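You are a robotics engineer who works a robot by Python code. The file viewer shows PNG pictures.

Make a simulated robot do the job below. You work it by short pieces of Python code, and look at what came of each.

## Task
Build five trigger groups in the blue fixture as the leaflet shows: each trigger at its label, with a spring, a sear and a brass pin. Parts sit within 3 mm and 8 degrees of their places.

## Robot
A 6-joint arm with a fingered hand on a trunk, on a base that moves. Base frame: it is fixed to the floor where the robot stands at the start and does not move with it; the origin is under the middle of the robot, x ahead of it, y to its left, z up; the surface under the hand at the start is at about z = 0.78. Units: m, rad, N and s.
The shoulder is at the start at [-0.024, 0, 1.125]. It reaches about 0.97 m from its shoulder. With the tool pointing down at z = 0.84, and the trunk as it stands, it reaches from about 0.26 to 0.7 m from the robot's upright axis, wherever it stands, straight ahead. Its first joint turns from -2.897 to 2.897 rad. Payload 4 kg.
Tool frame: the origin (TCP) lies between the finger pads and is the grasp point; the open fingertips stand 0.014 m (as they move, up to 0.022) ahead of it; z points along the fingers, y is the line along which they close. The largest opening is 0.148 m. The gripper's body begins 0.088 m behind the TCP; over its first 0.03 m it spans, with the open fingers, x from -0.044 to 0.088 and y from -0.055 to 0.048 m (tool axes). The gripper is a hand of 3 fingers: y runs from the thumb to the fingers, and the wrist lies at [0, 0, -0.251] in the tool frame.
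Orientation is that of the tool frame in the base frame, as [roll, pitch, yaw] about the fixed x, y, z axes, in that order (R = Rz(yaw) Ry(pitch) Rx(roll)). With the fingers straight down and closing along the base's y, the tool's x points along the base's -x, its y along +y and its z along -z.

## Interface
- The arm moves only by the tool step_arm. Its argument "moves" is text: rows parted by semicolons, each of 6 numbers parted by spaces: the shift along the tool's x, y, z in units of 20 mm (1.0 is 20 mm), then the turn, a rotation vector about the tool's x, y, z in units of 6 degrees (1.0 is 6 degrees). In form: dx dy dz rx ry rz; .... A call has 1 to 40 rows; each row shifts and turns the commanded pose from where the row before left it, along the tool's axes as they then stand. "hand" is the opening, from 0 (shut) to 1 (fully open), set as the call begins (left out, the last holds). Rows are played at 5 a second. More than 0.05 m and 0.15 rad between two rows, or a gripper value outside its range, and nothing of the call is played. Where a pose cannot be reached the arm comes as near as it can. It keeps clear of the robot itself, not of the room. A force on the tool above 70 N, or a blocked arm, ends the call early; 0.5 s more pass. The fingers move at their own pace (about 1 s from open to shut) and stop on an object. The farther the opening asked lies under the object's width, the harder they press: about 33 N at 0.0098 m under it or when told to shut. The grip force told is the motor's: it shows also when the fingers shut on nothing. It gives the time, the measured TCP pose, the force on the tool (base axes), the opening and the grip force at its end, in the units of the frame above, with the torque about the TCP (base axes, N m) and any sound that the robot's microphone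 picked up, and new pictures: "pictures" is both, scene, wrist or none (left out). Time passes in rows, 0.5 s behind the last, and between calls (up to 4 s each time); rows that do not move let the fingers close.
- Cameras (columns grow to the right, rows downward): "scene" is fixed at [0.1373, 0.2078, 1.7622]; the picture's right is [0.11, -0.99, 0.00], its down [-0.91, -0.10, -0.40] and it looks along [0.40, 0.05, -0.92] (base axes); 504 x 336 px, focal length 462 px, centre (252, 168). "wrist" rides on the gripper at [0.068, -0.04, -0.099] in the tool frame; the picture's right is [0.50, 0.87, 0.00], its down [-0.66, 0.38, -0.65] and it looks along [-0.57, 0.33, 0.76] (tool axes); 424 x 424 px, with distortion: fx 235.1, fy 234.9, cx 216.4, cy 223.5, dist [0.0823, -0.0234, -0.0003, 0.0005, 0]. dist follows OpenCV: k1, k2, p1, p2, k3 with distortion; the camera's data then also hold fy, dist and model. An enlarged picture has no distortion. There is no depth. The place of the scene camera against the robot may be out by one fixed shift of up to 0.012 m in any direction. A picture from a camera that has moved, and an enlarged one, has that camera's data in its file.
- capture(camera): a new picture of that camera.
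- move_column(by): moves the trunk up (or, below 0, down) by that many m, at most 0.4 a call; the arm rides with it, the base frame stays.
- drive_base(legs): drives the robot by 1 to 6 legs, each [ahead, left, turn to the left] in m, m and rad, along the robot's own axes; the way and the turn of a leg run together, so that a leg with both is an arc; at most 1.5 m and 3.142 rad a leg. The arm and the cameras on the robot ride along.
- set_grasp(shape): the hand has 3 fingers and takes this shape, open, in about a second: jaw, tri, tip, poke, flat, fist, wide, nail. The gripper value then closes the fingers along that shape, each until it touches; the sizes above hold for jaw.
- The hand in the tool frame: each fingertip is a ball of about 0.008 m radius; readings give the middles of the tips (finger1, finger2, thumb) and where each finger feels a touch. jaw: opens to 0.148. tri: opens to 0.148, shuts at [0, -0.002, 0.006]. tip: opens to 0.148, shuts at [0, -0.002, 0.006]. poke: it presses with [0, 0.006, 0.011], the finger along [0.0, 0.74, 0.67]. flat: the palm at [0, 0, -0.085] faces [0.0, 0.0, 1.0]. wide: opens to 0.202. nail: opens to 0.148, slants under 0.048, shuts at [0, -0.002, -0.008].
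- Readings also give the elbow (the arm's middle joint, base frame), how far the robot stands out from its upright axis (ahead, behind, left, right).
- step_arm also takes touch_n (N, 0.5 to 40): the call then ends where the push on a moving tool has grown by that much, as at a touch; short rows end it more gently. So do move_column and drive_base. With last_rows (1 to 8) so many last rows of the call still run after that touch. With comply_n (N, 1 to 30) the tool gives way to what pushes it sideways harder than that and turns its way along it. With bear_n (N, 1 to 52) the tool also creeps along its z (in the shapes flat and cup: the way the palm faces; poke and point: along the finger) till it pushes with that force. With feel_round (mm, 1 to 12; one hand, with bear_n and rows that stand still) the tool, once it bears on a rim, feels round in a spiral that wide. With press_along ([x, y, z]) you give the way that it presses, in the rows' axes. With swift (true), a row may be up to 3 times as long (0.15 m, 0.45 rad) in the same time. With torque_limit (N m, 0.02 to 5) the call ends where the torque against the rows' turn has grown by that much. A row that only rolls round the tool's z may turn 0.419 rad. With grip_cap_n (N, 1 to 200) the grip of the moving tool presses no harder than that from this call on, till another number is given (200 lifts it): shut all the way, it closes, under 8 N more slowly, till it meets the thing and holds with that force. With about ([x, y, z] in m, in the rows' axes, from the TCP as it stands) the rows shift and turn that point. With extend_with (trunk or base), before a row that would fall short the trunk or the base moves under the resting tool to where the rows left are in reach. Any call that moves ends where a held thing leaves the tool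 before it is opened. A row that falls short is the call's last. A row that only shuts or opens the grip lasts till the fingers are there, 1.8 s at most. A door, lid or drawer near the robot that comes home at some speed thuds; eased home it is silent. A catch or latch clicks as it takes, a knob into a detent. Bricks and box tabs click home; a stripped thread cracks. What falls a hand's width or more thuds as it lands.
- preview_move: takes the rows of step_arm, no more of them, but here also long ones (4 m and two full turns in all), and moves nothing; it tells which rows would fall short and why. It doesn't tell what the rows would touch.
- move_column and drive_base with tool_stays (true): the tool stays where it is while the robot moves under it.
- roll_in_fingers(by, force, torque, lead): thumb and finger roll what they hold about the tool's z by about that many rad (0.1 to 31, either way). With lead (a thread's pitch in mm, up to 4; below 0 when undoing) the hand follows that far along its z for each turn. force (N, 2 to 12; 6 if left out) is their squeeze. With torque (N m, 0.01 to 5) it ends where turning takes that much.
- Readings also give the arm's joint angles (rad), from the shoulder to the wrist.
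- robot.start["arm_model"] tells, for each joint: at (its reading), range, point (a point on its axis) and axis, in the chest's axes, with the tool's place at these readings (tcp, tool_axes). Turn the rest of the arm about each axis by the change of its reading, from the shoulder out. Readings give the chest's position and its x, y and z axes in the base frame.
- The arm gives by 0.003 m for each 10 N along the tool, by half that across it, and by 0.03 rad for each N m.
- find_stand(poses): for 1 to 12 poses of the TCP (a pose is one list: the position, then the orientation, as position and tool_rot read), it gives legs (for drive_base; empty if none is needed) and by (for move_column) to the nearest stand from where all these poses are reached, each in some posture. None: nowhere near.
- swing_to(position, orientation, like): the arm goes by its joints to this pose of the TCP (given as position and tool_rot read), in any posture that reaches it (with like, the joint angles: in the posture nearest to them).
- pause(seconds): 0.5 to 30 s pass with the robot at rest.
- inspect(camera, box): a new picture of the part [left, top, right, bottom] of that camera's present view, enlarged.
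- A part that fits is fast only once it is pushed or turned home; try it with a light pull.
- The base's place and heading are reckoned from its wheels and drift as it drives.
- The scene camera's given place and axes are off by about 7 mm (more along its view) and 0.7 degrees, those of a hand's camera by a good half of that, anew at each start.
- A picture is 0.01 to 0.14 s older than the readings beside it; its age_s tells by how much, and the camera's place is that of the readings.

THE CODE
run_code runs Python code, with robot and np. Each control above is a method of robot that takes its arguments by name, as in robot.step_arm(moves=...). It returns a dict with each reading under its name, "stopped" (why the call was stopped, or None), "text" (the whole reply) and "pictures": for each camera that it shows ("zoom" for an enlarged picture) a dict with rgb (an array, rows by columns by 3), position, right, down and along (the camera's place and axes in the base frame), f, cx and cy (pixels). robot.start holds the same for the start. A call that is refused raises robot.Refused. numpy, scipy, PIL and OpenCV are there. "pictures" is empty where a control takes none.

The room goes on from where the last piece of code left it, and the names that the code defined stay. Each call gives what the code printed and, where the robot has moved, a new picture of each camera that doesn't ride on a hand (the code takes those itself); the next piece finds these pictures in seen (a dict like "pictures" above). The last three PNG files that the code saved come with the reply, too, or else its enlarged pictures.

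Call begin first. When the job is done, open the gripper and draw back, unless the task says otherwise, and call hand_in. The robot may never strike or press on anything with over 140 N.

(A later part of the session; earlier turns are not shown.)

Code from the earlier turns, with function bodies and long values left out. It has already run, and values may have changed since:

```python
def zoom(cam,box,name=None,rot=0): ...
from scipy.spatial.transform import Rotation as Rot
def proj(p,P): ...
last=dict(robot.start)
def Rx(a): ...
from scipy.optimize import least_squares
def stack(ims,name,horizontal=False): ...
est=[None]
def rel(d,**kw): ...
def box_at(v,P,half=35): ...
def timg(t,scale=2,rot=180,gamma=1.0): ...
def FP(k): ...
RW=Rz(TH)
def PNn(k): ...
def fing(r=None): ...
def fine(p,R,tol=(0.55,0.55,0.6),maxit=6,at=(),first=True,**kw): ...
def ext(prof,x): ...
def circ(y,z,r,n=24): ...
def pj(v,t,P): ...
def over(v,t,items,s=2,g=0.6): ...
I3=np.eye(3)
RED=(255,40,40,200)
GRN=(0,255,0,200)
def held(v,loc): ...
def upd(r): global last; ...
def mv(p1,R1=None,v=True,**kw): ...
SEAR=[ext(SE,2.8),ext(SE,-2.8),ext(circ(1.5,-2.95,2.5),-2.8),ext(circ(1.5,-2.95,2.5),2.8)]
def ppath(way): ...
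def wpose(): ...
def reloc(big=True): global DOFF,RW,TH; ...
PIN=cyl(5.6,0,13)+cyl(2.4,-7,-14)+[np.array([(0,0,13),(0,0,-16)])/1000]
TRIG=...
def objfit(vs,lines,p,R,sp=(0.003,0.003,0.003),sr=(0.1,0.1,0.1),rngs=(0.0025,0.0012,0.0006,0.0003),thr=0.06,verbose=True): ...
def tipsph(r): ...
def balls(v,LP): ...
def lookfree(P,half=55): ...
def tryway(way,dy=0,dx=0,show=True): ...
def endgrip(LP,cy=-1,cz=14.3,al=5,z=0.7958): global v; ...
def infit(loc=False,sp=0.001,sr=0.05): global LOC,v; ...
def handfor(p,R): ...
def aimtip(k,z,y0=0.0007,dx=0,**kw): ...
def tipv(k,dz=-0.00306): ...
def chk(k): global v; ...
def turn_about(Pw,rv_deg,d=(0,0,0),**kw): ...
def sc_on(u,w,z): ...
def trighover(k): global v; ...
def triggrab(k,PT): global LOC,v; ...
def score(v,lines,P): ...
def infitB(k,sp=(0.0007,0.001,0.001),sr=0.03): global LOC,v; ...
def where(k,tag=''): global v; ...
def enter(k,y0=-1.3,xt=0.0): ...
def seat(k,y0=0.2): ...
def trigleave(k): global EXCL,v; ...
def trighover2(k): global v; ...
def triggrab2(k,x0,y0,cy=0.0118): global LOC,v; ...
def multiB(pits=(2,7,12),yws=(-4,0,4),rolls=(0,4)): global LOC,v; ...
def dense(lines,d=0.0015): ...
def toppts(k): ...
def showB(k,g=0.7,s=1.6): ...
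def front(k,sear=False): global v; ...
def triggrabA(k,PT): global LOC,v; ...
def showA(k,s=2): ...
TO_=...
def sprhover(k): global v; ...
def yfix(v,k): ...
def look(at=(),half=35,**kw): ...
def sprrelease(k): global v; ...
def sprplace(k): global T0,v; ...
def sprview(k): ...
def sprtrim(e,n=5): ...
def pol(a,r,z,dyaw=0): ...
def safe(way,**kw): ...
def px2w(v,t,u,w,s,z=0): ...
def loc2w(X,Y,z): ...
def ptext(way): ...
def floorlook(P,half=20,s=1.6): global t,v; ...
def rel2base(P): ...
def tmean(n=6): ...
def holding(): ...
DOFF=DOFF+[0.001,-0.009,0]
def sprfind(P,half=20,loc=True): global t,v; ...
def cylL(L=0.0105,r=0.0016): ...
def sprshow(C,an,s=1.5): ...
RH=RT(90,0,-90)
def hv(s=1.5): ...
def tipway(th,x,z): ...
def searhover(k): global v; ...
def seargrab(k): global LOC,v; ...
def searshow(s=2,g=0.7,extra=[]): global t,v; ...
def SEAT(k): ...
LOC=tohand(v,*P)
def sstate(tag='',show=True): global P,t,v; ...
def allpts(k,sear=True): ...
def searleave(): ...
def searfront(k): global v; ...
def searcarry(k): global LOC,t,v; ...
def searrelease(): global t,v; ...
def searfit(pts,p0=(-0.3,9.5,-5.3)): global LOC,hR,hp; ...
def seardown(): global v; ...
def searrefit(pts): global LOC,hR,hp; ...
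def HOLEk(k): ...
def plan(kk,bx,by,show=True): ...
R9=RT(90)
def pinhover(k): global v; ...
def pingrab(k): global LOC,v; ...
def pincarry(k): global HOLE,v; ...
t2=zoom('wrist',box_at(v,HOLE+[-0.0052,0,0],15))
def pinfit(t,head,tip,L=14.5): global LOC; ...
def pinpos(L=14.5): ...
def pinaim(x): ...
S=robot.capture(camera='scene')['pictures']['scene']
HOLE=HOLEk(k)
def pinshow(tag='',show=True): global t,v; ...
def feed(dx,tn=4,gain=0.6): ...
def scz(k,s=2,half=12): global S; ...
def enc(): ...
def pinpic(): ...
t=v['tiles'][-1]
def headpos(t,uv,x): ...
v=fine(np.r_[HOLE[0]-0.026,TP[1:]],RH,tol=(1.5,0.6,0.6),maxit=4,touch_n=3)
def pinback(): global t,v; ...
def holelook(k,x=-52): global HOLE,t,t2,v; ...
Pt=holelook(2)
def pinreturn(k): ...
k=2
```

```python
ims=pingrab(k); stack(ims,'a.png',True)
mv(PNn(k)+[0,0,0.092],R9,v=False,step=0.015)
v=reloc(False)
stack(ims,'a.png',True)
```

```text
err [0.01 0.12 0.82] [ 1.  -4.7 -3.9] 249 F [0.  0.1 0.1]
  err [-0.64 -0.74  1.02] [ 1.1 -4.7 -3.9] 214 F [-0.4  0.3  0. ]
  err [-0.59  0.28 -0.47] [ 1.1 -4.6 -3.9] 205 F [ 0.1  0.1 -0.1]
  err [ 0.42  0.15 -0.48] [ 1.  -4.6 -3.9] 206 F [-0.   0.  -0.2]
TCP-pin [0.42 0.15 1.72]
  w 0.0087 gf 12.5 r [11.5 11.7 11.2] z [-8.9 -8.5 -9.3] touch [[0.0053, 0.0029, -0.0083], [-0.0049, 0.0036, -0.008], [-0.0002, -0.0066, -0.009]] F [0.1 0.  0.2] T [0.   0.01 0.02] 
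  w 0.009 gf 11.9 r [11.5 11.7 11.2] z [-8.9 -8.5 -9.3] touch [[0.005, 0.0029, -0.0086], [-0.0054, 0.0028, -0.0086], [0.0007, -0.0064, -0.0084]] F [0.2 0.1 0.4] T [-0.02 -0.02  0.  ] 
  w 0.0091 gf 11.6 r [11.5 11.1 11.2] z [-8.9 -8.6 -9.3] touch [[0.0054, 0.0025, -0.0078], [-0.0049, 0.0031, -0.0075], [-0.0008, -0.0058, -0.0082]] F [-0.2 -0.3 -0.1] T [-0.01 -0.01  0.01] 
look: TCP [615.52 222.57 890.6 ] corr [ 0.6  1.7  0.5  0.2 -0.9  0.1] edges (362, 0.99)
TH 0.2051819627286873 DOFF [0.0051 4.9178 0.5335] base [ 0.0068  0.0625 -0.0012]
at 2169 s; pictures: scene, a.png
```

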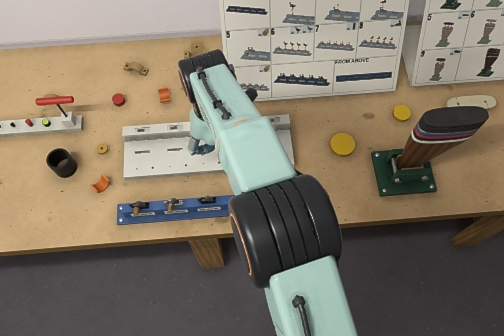

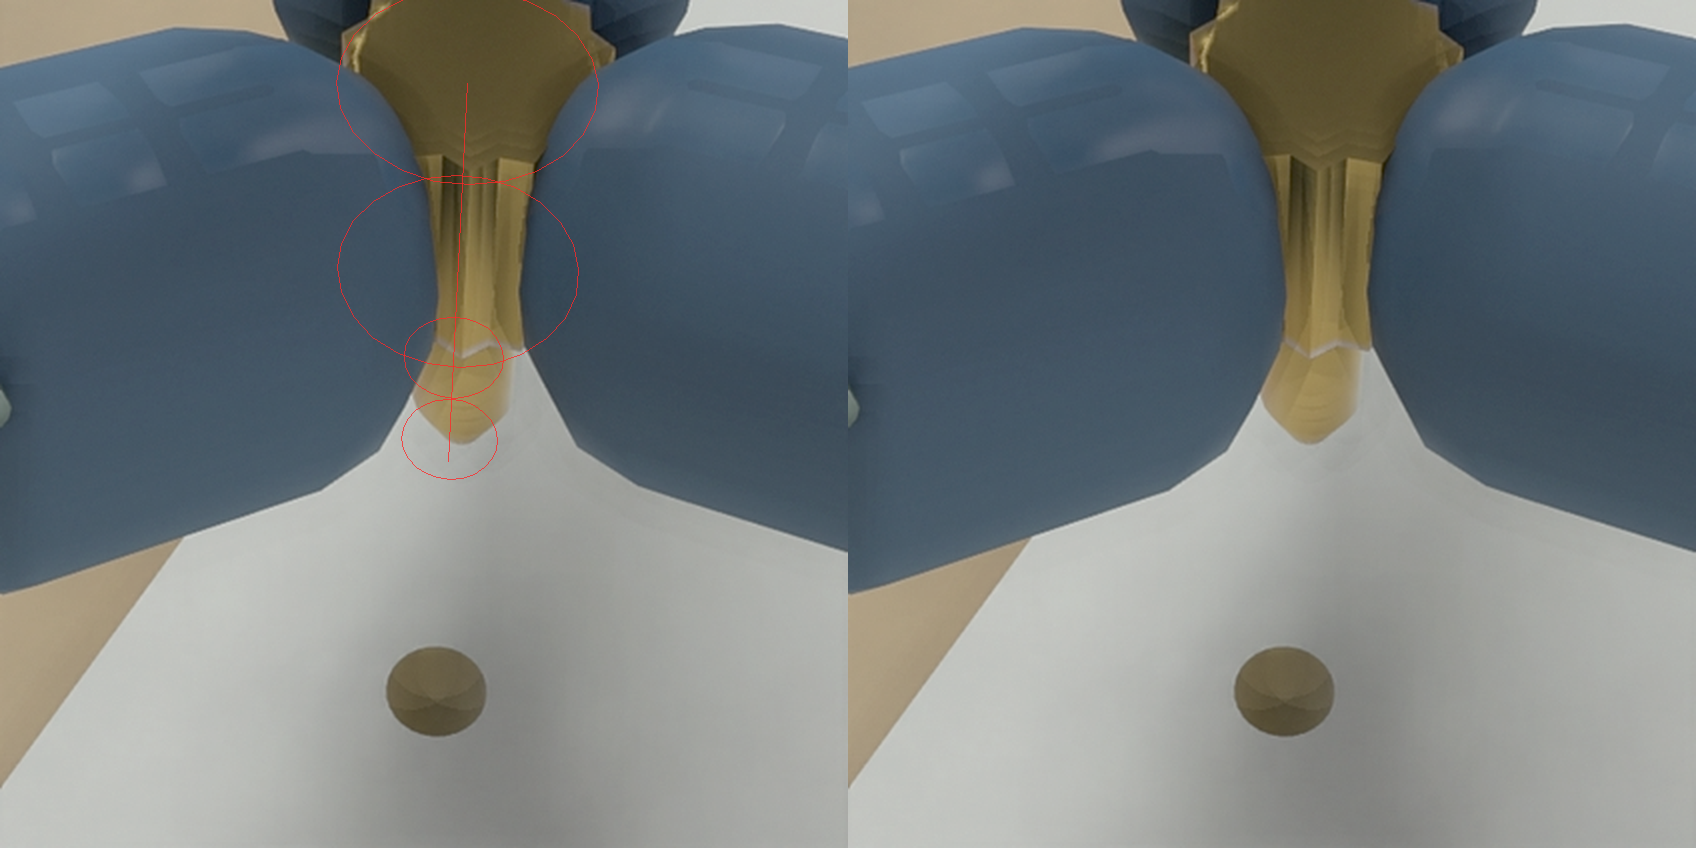

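```python
pincarry(k)
RA=Rx(np.radians(-14))@RH
def pinpre():
    global v,t,t2,Pt
    safe([(HOLE+[-0.055,0,0.0],RA)],astep=0.05)
    v=look(at=[FP(k)+[-0.005,0.002,0.012]],half=40)
    Pt=objfit(v,[TRIG[0][1:-1],TRIG[4]],FP(k)+TO_[k],I3,sp=(0.0003,0.002,0.0003),sr=(0.01,0.005,0.005),verbose=False)
    print('trig',np.round((Pt[0]-FP(k))*1000,2),np.round(np.degrees(Rot.from_matrix(Pt[1]).as_rotvec()),1))
    t2=zoom('wrist',box_at(v,HOLE+[-0.0052,0,0],15)); t=zoom('wrist',[178,180,242,244])
    stack([over(v,t,[([PIN[0],PIN[1],PIN[4]],*held(v,LOC),RED)],s=2,g=0.6),over(v,t2,[([ext(circ(0,0,2.85),-5.2)],HOLE,I3,GRN),([ext(circ(0,0,2.85),-2.8)],HOLE,I3,RED),([TRIG[0]],FP(k)+TO_[k],I3,GRN)],s=2,g=0.4)],'a.png',True)
pinpre()
```

```text
every row is in reach
  w 0.0085 gf 12.3 r [10.9 11.1 11.2] z [-9.7 -8.6 -9.3] touch [[0.0064, 0.0031, -0.0082], [-0.0053, 0.0031, -0.0078], [0.0006, -0.0058, -0.0095]] F [-0.6 -0.6 -0.5] T [-0.    0.03 -0.02] 
[-0.661, 0.977, 0.0, 2.307, -2.461, 1.812, 0.093]
look: TCP [456.92 257.55 919.37] corr [-0.2 -0.7 -0.4  0.4  1.5 -0.3] edges (378, 0.96)
  w 0.0085 gf 12.2 r [10.9 11.1 11.2] z [-9.7 -8.6 -9.3] touch [[0.0059, 0.0032, -0.009], [-0.0049, 0.0036, -0.0077], [0.0, -0.0058, -0.0091]] F [-0.5  0.7 -0.2] T [-0.04  0.02  0.  ] 
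look: TCP [455.77 258.19 831.55] corr [ 0.2 -0.9 -0.  -0.4  0.6 -1. ] edges (282, 0.93)
[-60.32  -0.65   1.06]
every row is in reach
look: TCP [462.25 258.68 831.34] corr [-0.3 -0.5  0.3 -0.7 -0.6  0.3] edges (440, 0.96)
trig [ 0.11  0.76 -0.09] [ 0.2 -0.  -0. ]
at 2182 s; pictures: scene, a.png
```

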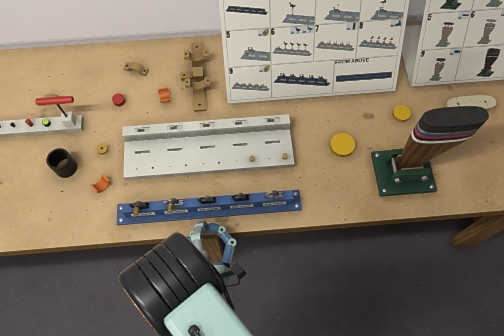

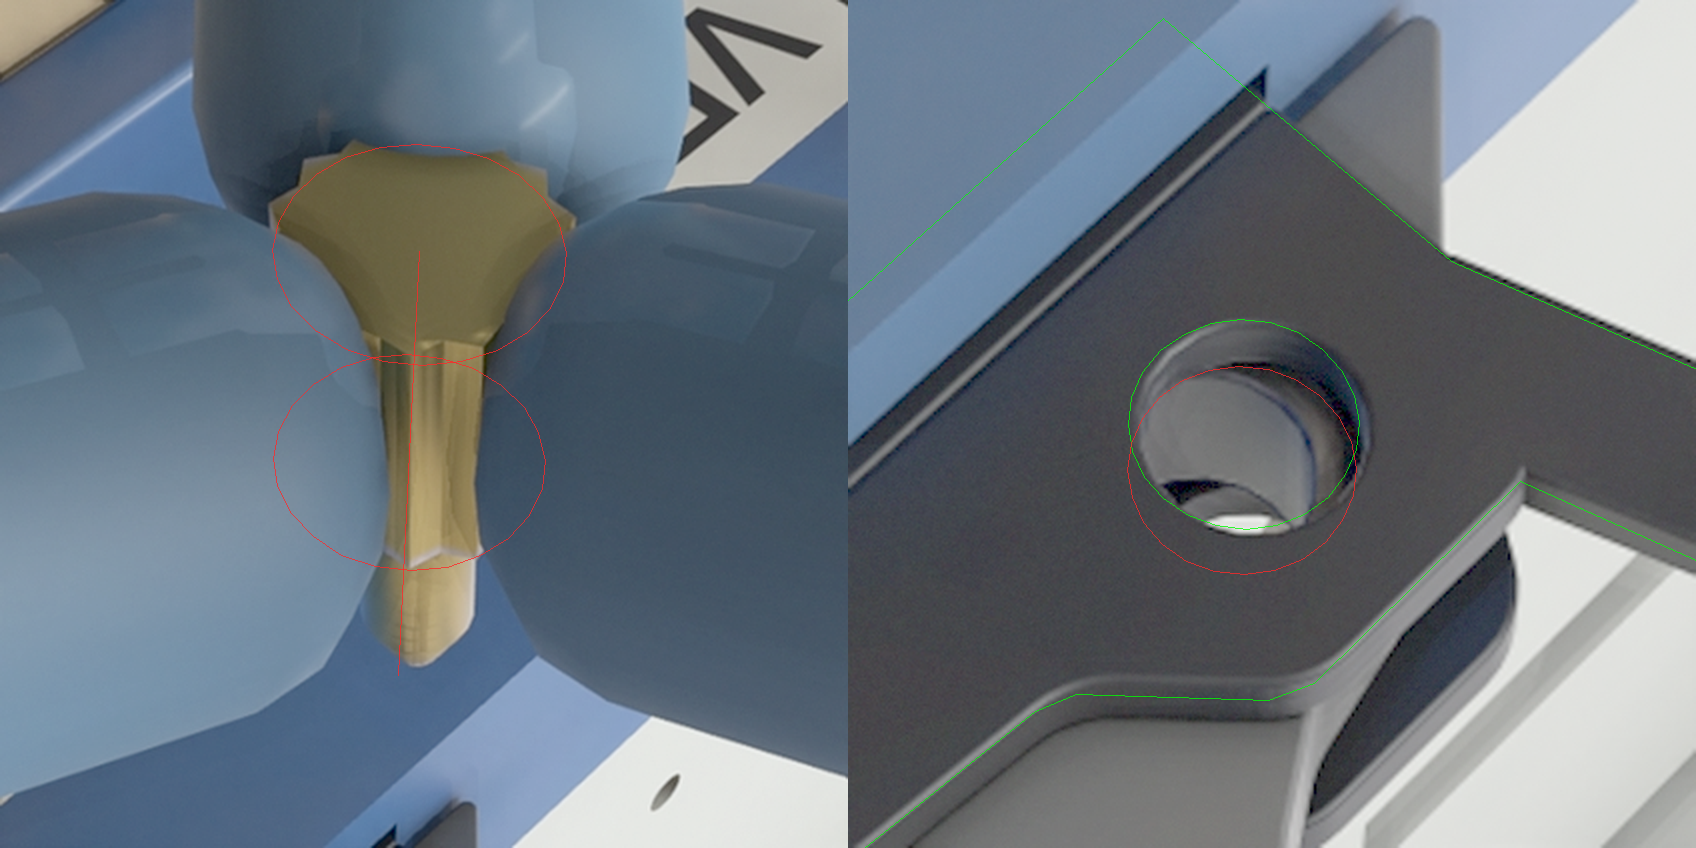

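```python
pinfit(t,(423,242),(417,645))
def pinaim(x,R):
    a=LOC[0]+LOC[1][:,2]*0.013; b=LOC[0]-LOC[1][:,2]*0.0145; c=R@(0.7*b+0.3*a)
    return HOLE+[x/1000,-c[1],-c[2]]
AIM=np.array([0,-0.2,-0.45])/1000
r=mv(pinaim(-35,RA)+AIM,RA,v=False,step=0.005,touch_n=3); assert not r['stopped']
v=fine(pinaim(-24.5,RA)+AIM,RA,tol=(1.0,0.45,0.45),maxit=7,touch_n=3)
a=pinshow(show=False); fing(); stack([a,scz(k)],'a.png',True)
```

```text
head [ -0.35   0.49 -11.29] tip [-0.8   0.14 16.21] tilt 1.2
  err [-0.9  -0.7   0.57] [ 1.  -2.1 -2.2] 408 F [-0.2 -0.1 -0.3]
  err [-1.09  0.05 -0.4 ] [ 1.4 -1.8 -1.2] 413 F [-0.1  0.4 -0.2]
  err [ 0.18 -0.01 -0.51] [ 1.5 -2.2 -1.1] 410 F [-0.   0.3 -0.2]
  err [-0.09  1.19 -0.39] [ 1.  -1.8 -2.2] 396 F [ 0.2 -0.   0.1]
  err [-0.25  0.18  0.63] [ 1.4 -1.5 -1.3] 419 F [-0.  -0.3 -0.5]
  err [ 0.01 -0.76 -0.62] [ 1.3 -2.1 -1.4] 406 F [0.1 0.1 0.4]
  err [-0.9   0.07  0.37] [ 1.6 -2.1 -0.7] 420 F [-0.3 -0.1 -0.2]
 TCP [-25.36  -0.72   0.27] head [-36.64  -0.49  -0.32] tip [-9.15  0.01 -0.03] (421, 0.89) F [0.2 0.1 0.1]
  w 0.0088 gf 12.0 r [10.9 11.1 11.2] z [-9.7 -8.6 -9.3] touch [[0.0064, 0.002, -0.0083], [-0.0059, 0.0034, -0.0078], [-0.0009, -0.0058, -0.0088]] F [0.2 0.1 0.1] T [-0.01  0.01  0.  ]
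at 2191 s; pictures: scene, a.png
```

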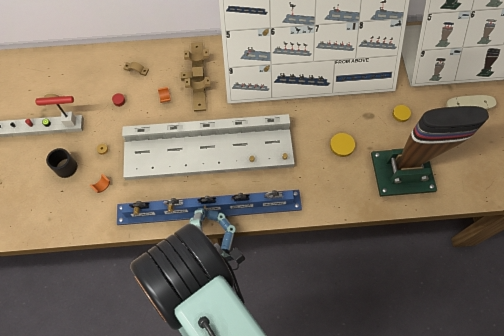

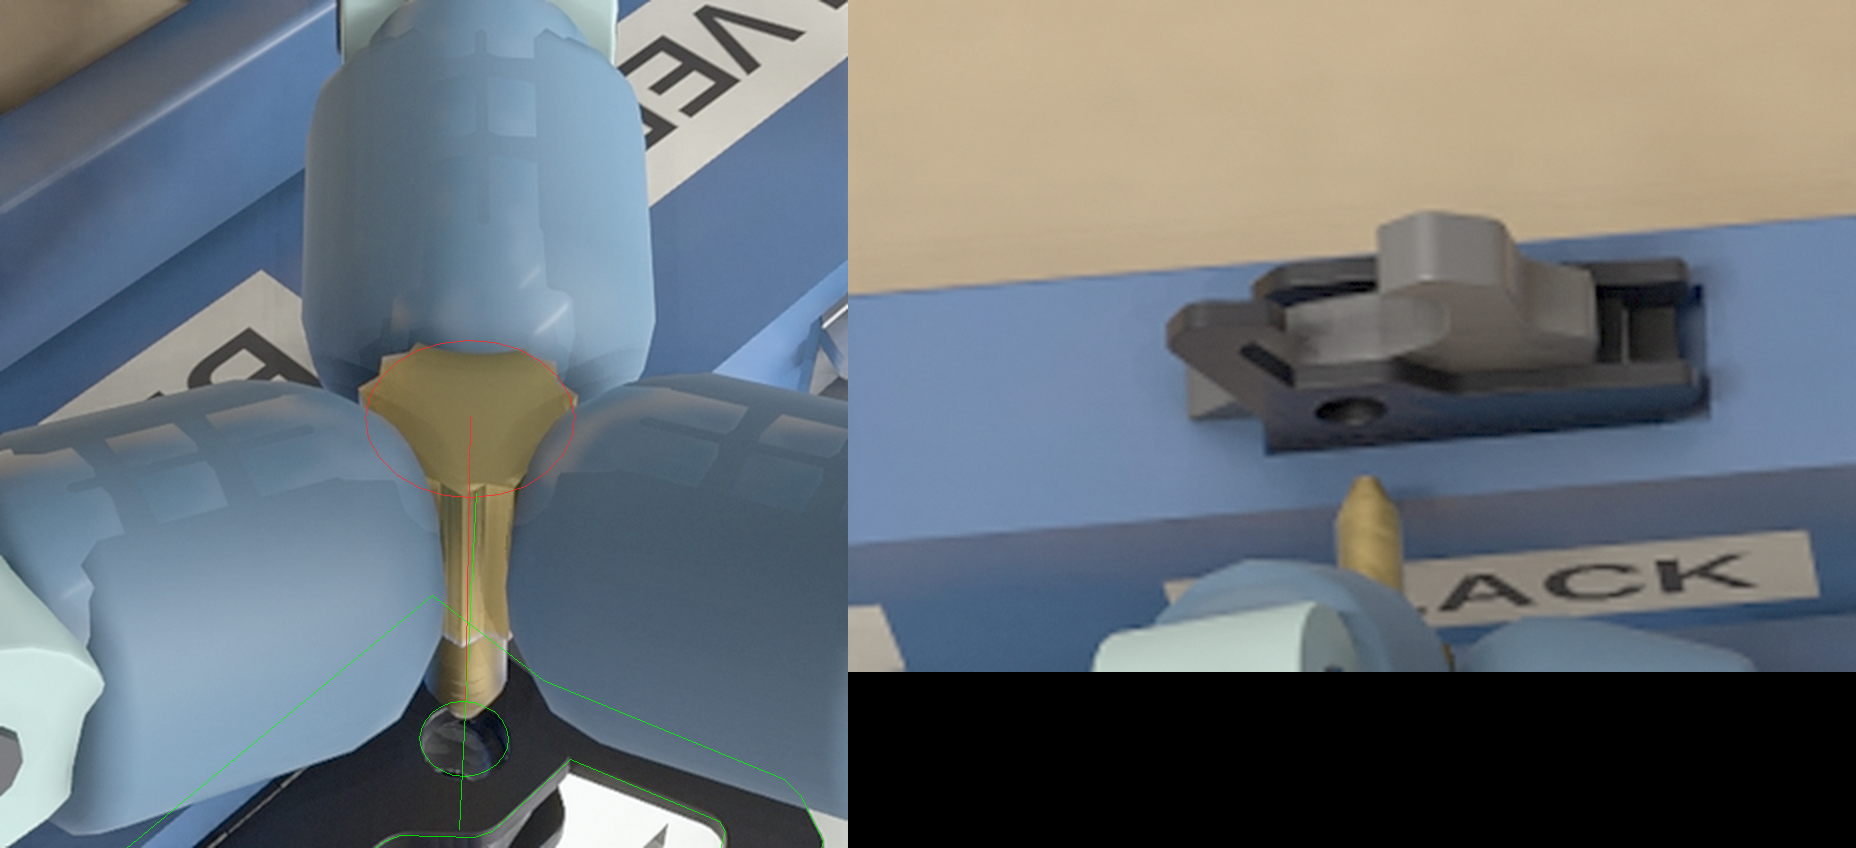

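```python
def scz2(k,s=2,half=8):
    global S,ts
    S=robot.capture(camera='scene')['pictures']['scene']
    u,w=proj(S,RW@(HOLE+[-0.006,0,0]-DOFF)); ts=zoom('scene',[u-half*1.5,w-half,u+half*1.5,w+half]); return timg(ts,s,0,0.6)
t=zoom('wrist',[190,170,230,210])
stack([timg(t,2,gamma=0.45),scz2(k,half=10)],'a.png',True)
```

```text
at 2191 s; pictures: a.png
```

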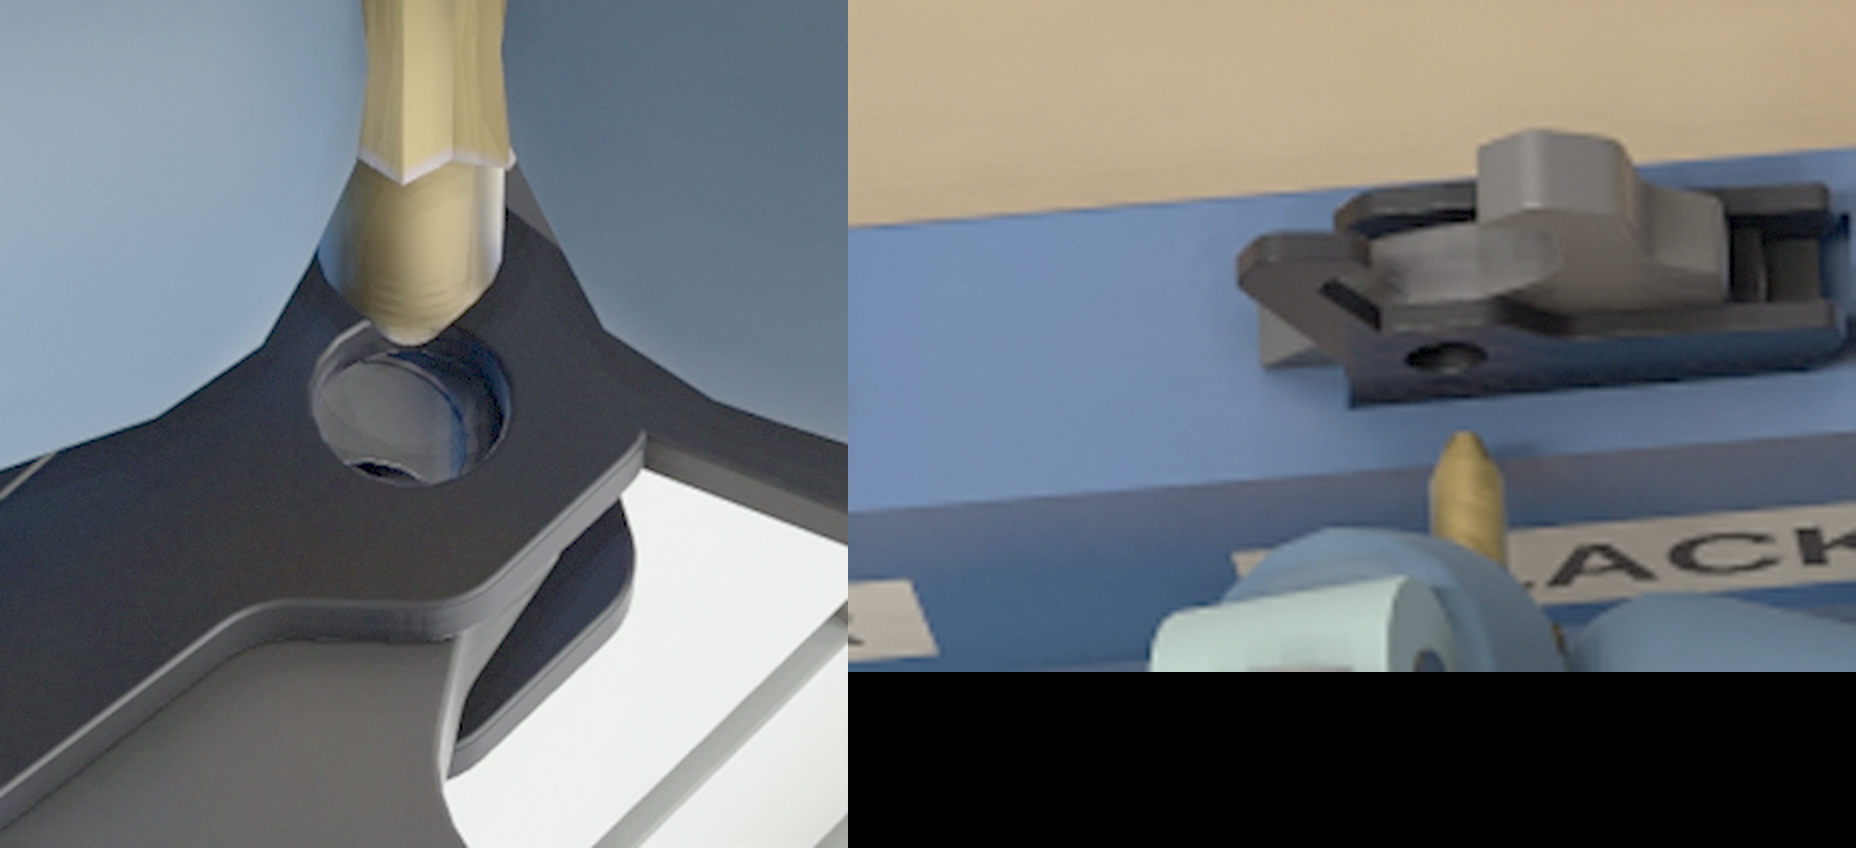

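```python
def tri(wh,wt,sh,st):
    H=HOLE+[-0.0051,0,0]
    W=lambda P:(424-pj(v,t,np.array([P]))[0])*2
    Sx=lambda P:proj(ts,RW@(P-DOFF))*2
    def f(d): return np.r_[(W(H+d)-W(H))-(np.array(wt)-wh),((Sx(H+d)-Sx(H))-(np.array(st)-sh))*2]
    so=least_squares(f,np.zeros(3),x_scale=1e-3); tip=so.x*1000+[-5.1,0,0]
    print('tip by two views',np.round(tip,2),'res',np.round(so.fun,1),'by wrist',np.round(pinpos()[1],2))
    return tip-pinpos()[1]
BIAS=tri((412,400),(413,324),(599,357),(616,436)); print(BIAS)
```

```text
tip by two views [-10.99  -1.02   0.82] res [ 1.3 -2.1  2.5 -1.7] by wrist [-9.15  0.01 -0.03]
[-1.8426 -1.0305  0.8409]
at 2191 s; pictures: none, as the robot has not moved
```

```python
def pinpos(L=14.5):
    p,R=held(v,LOC); return (p+R[:,2]*0.013-HOLE)*1000+BIAS*0.5,(p-R[:,2]*L/1000-HOLE)*1000+BIAS
AIM=np.array([0,-0.3,-0.6])/1000
def feed(dx,tn=4,gain=0.7,tw=0):
    h_,t_=pinpos(); c=0.75*t_+0.25*h_; e=AIM*1000-c
    d=[dx]+[float(x*gain) if abs(x)>0.45 else float(x*0.3) for x in e[1:]]
    if tw: r=turn_about(np.r_[wpose()[0][0],HOLE[1:]],[tw,0,0],d=d,step=0.0007,astep=0.015,touch_n=tn)
    else: r=rel(d,step=0.001,touch_n=tn,v=False)
    if r['stopped']: print('STOP'); fing()
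    return pinshow(show=False)
a=feed(2.5); a=feed(2); a=feed(1.5)
stack([a,scz2(k,half=10)],'a.png',True)
```

```text
TCP [-22.02   0.22  -1.16] head [-34.22  -0.05  -1.32] tip [-7.65 -0.09 -0.61] (400, 0.92) F [ 0.1 -0.  -0.4]
 TCP [-21.35   0.87   0.  ] head [-33.56   0.6   -0.15] tip [-6.99  0.56  0.54] (410, 0.88) F [ 0.5  0.1 -0.1]
 TCP [-19.08  -0.15  -0.28] head [-31.29  -0.43  -0.44] tip [-4.71 -0.46  0.27] (409, 0.88) F [ 0.3 -0.1 -0.3]
at 2195 s; pictures: scene, a.png
```

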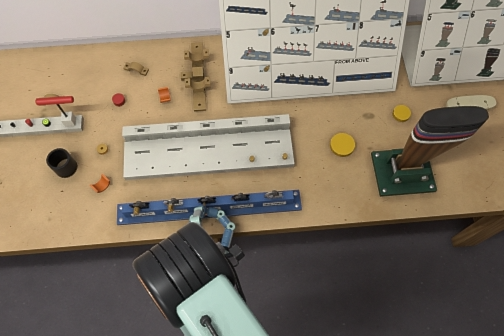

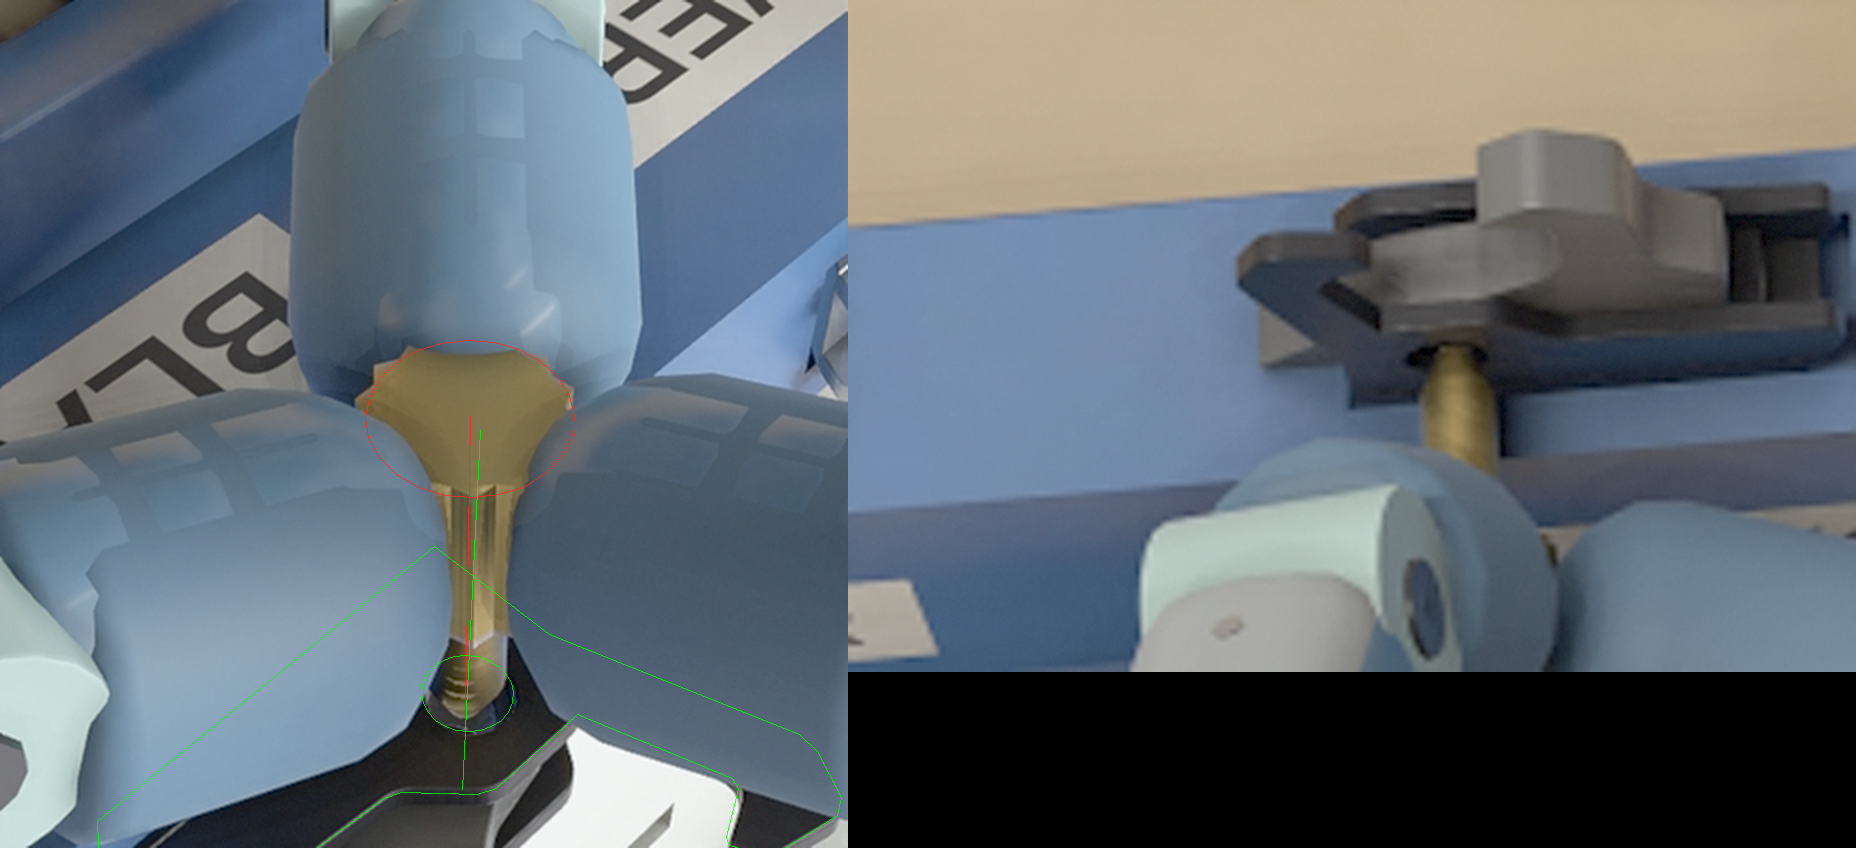

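```python
a=feed(1.0,gain=0.9); a=feed(1.5,gain=0.8)
stack([a,scz2(k,half=10)],'a.png',True)
```

```text
TCP [-17.92  -0.23  -1.74] head [-30.13  -0.51  -1.91] tip [-3.56 -0.54 -1.17] (399, 0.89) F [-1.   0.4  2.2]
 TCP [-17.26   0.33  -1.56] head [-29.47   0.06  -1.73] tip [-2.9   0.02 -1.  ] (412, 0.89) F [-1.7 -1.4  1.9]
at 2198 s; pictures: scene, a.png
```

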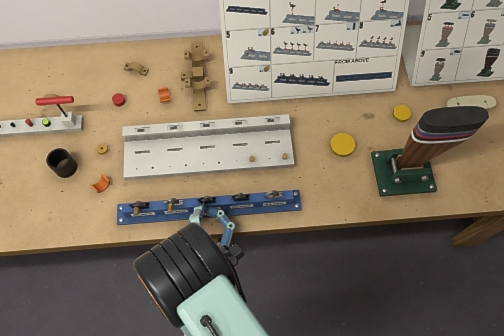

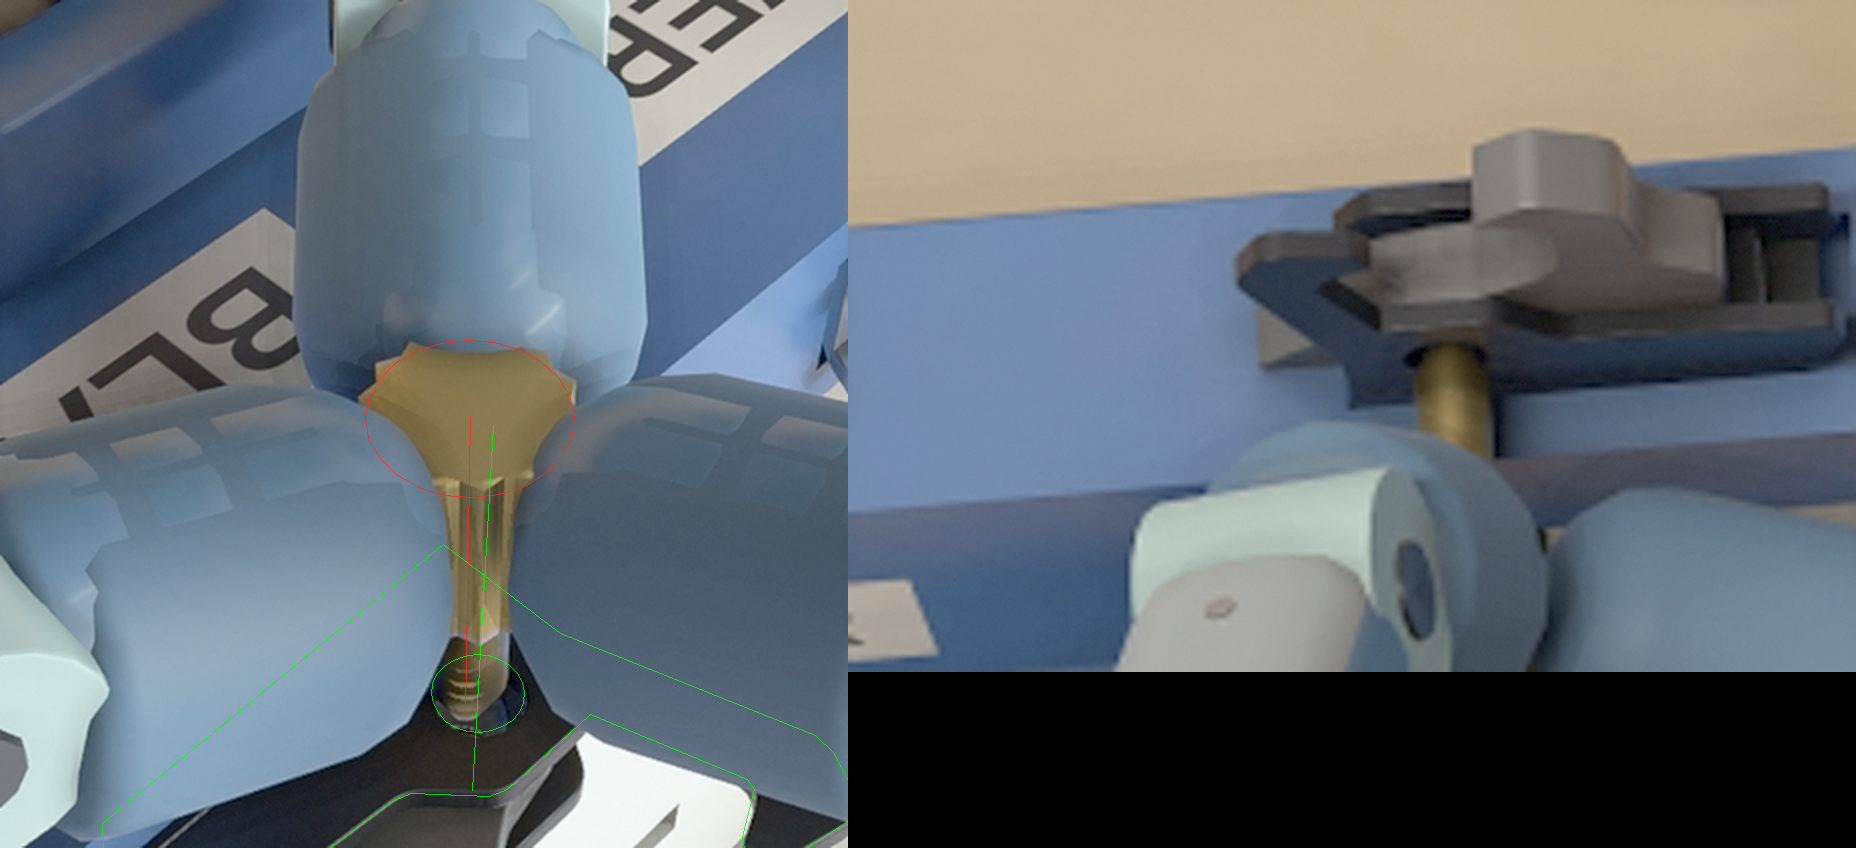

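```python
upd(robot.pause(seconds=0.5)); fing()
t=zoom('wrist',[190,170,230,210])
stack([timg(t,2,gamma=0.45),scz2(k,half=7)],'a.png',True)
```

```text
w 0.009 gf 11.8 r [10.9 11.5 11.2] z [-9.1 -9.1 -9.3] touch [[0.0066, 0.0017, -0.0062], [-0.0045, 0.0023, -0.0089], [-0.001, -0.0053, -0.0072]] F [-2.  -0.8  1.7] T [ 0.01 -0.02  0.01]
at 2198 s; pictures: scene, a.png
```

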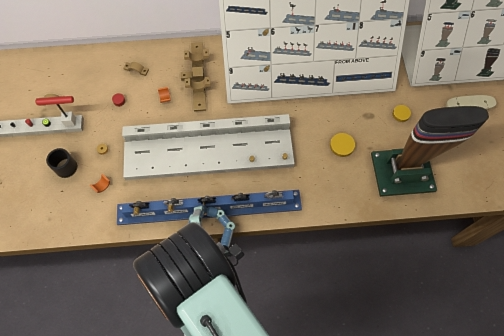

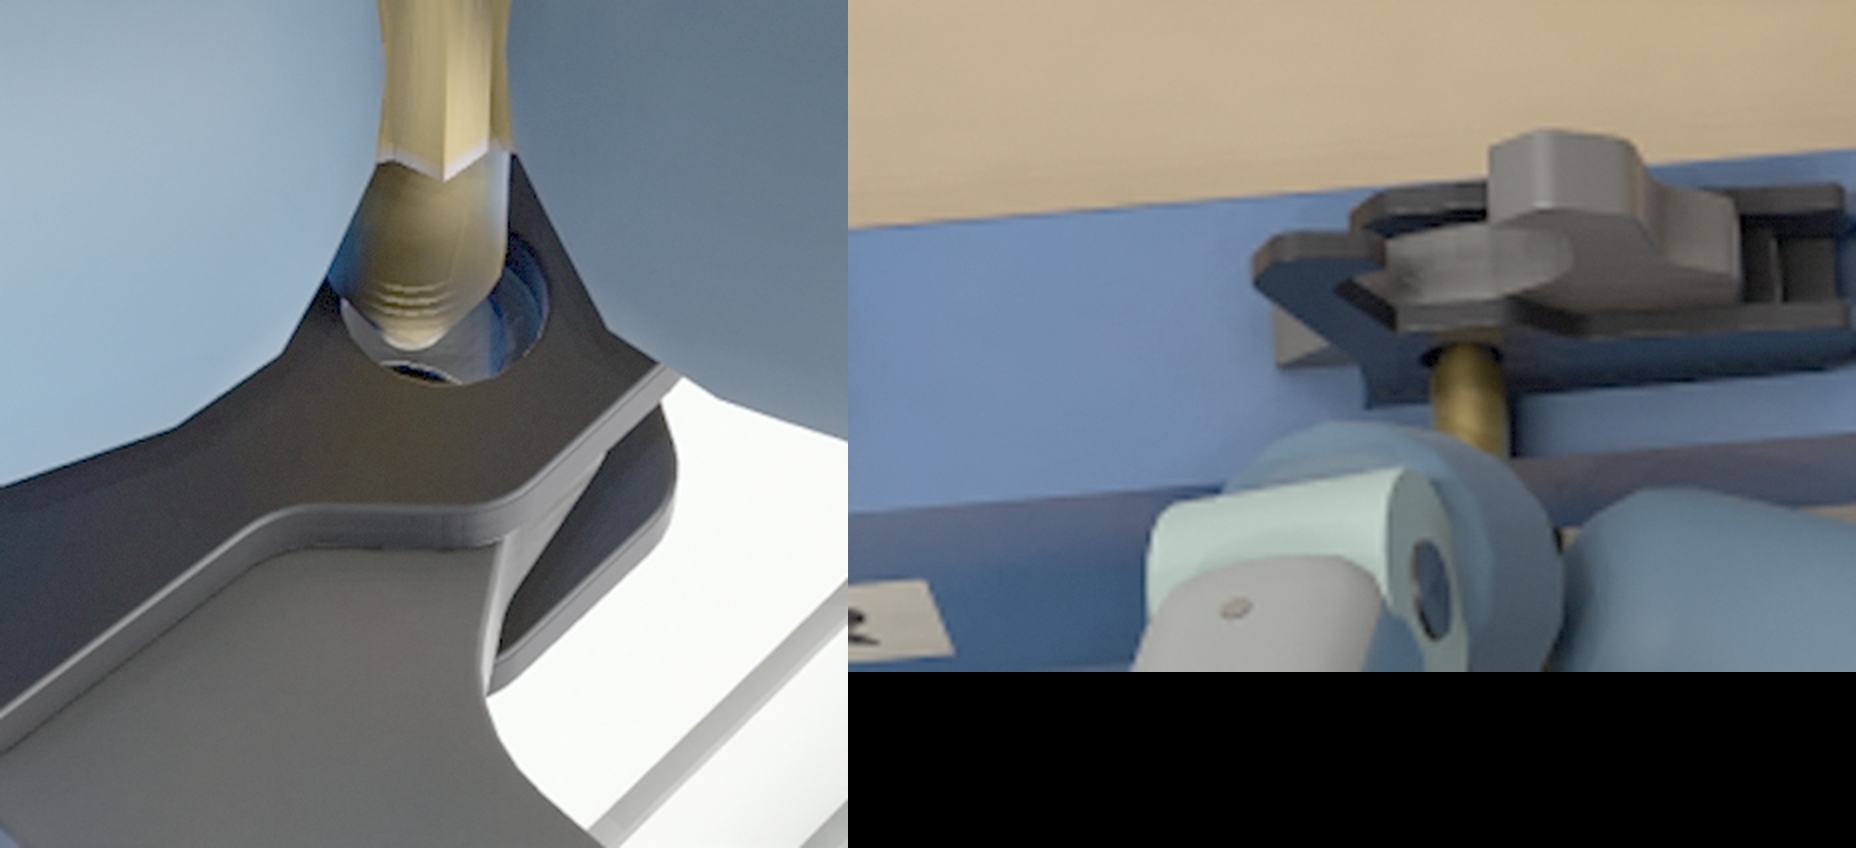

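```python
r=turn_about(np.r_[wpose()[0][0],HOLE[1:]],[5,0,0],d=(1.5,-0.2,0.6),step=0.0005,astep=0.015,touch_n=5); fing()
a=pinshow(show=False)
stack([a,scz2(k,half=7)],'a.png',True)
```

```text
w 0.009 gf 9.4 r [10.8 12.  11.9] z [-9.4 -9.3 -9.4] touch [[0.0058, 0.0027, -0.0088], [-0.0064, 0.0032, -0.0096], [-0.0006, -0.0057, -0.0074]] F [-1.8 -0.   0.8] T [-0.03 -0.01  0.03] 
 TCP [-14.74  -0.08  -0.71] head [-26.94  -0.31  -0.82] tip [-0.37 -0.37 -0.17] (387, 0.92) F [-1.8 -0.   0.4]
at 2200 s; pictures: scene, a.png
```

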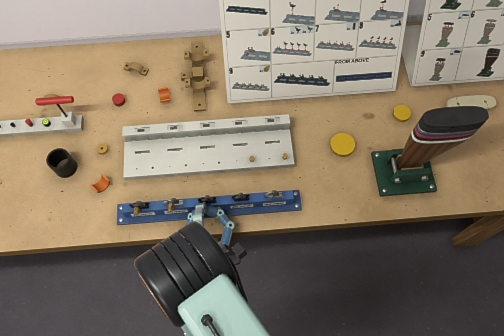

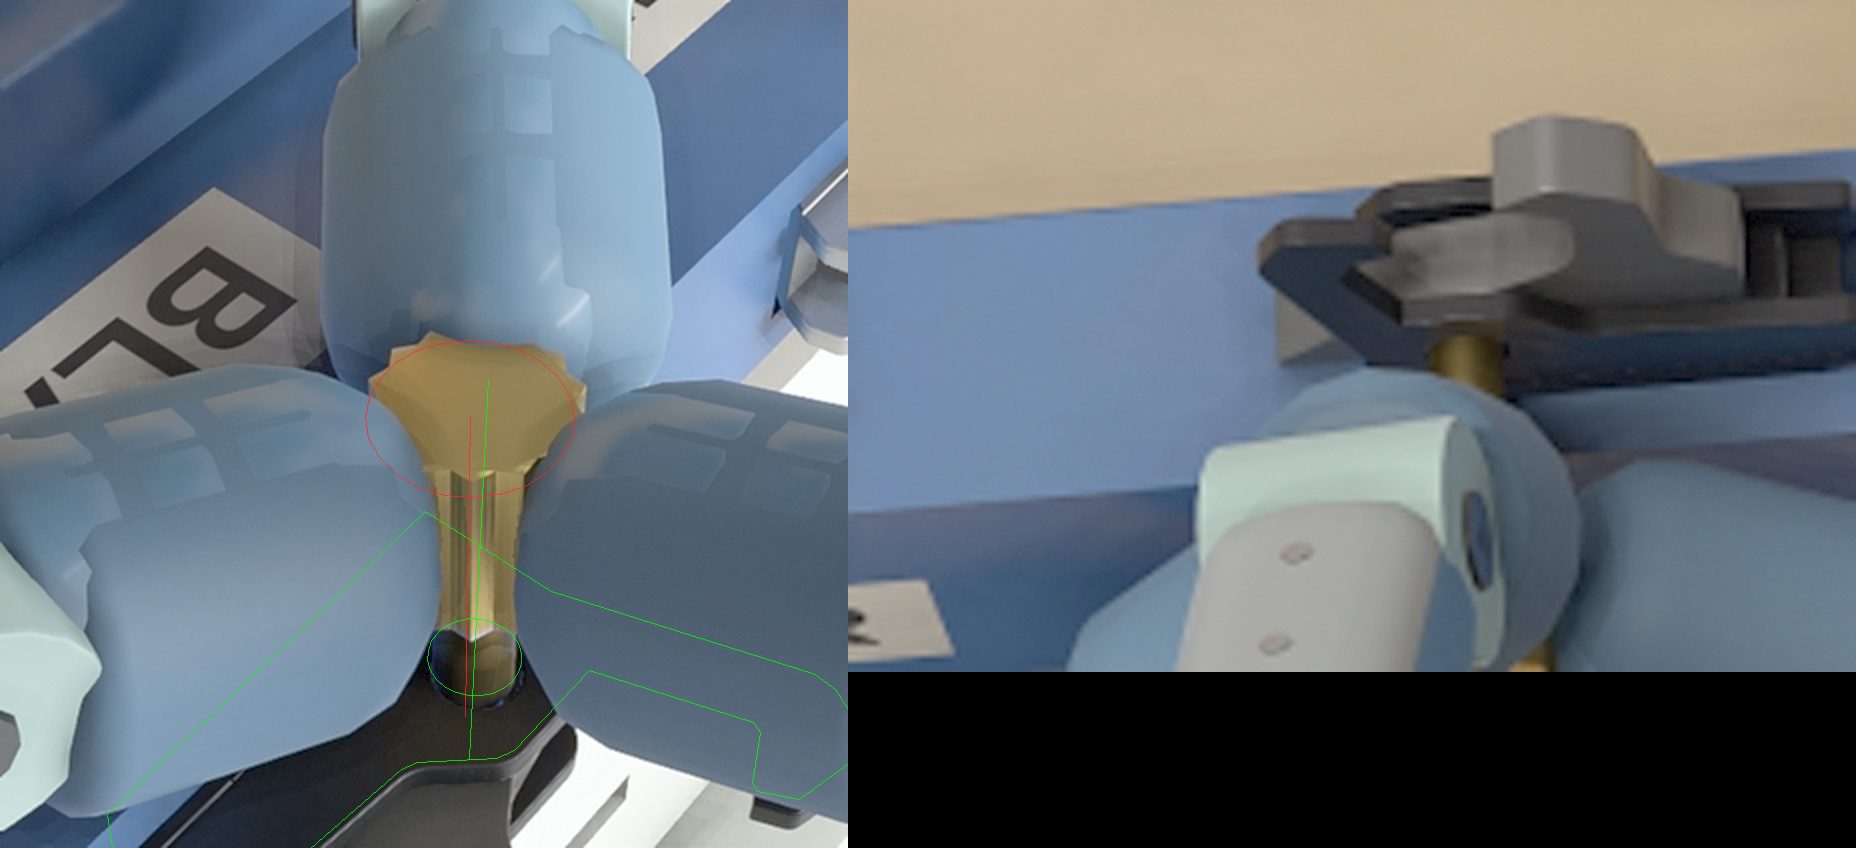

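```python
r=turn_about(np.r_[wpose()[0][0],HOLE[1:]],[6,0,0],d=(2,0,0),step=0.0005,astep=0.015,touch_n=5); fing()
a=pinshow(show=False); print('enc',np.round(enc(),2))
stack([a,scz2(k,half=7)],'a.png',True)
```

```text
w 0.0094 gf 12.0 r [11.6 11.1 11.9] z [-9.1 -9.2 -9.4] touch [[0.0056, 0.0015, -0.0061], [-0.0051, 0.003, -0.0089], [0.0, -0.0064, -0.0064]] F [-2.4 -1.6  1.8] T [ 0.03 -0.03 -0.03] 
 TCP [-12.93   0.72  -1.31] head [-25.13   0.49  -1.46] tip [ 1.44  0.53 -0.56] (293, 0.89) F [-2.6 -1.8  1.8]
enc [-11.58   0.93  -0.75]
at 2202 s; pictures: scene, a.png
```

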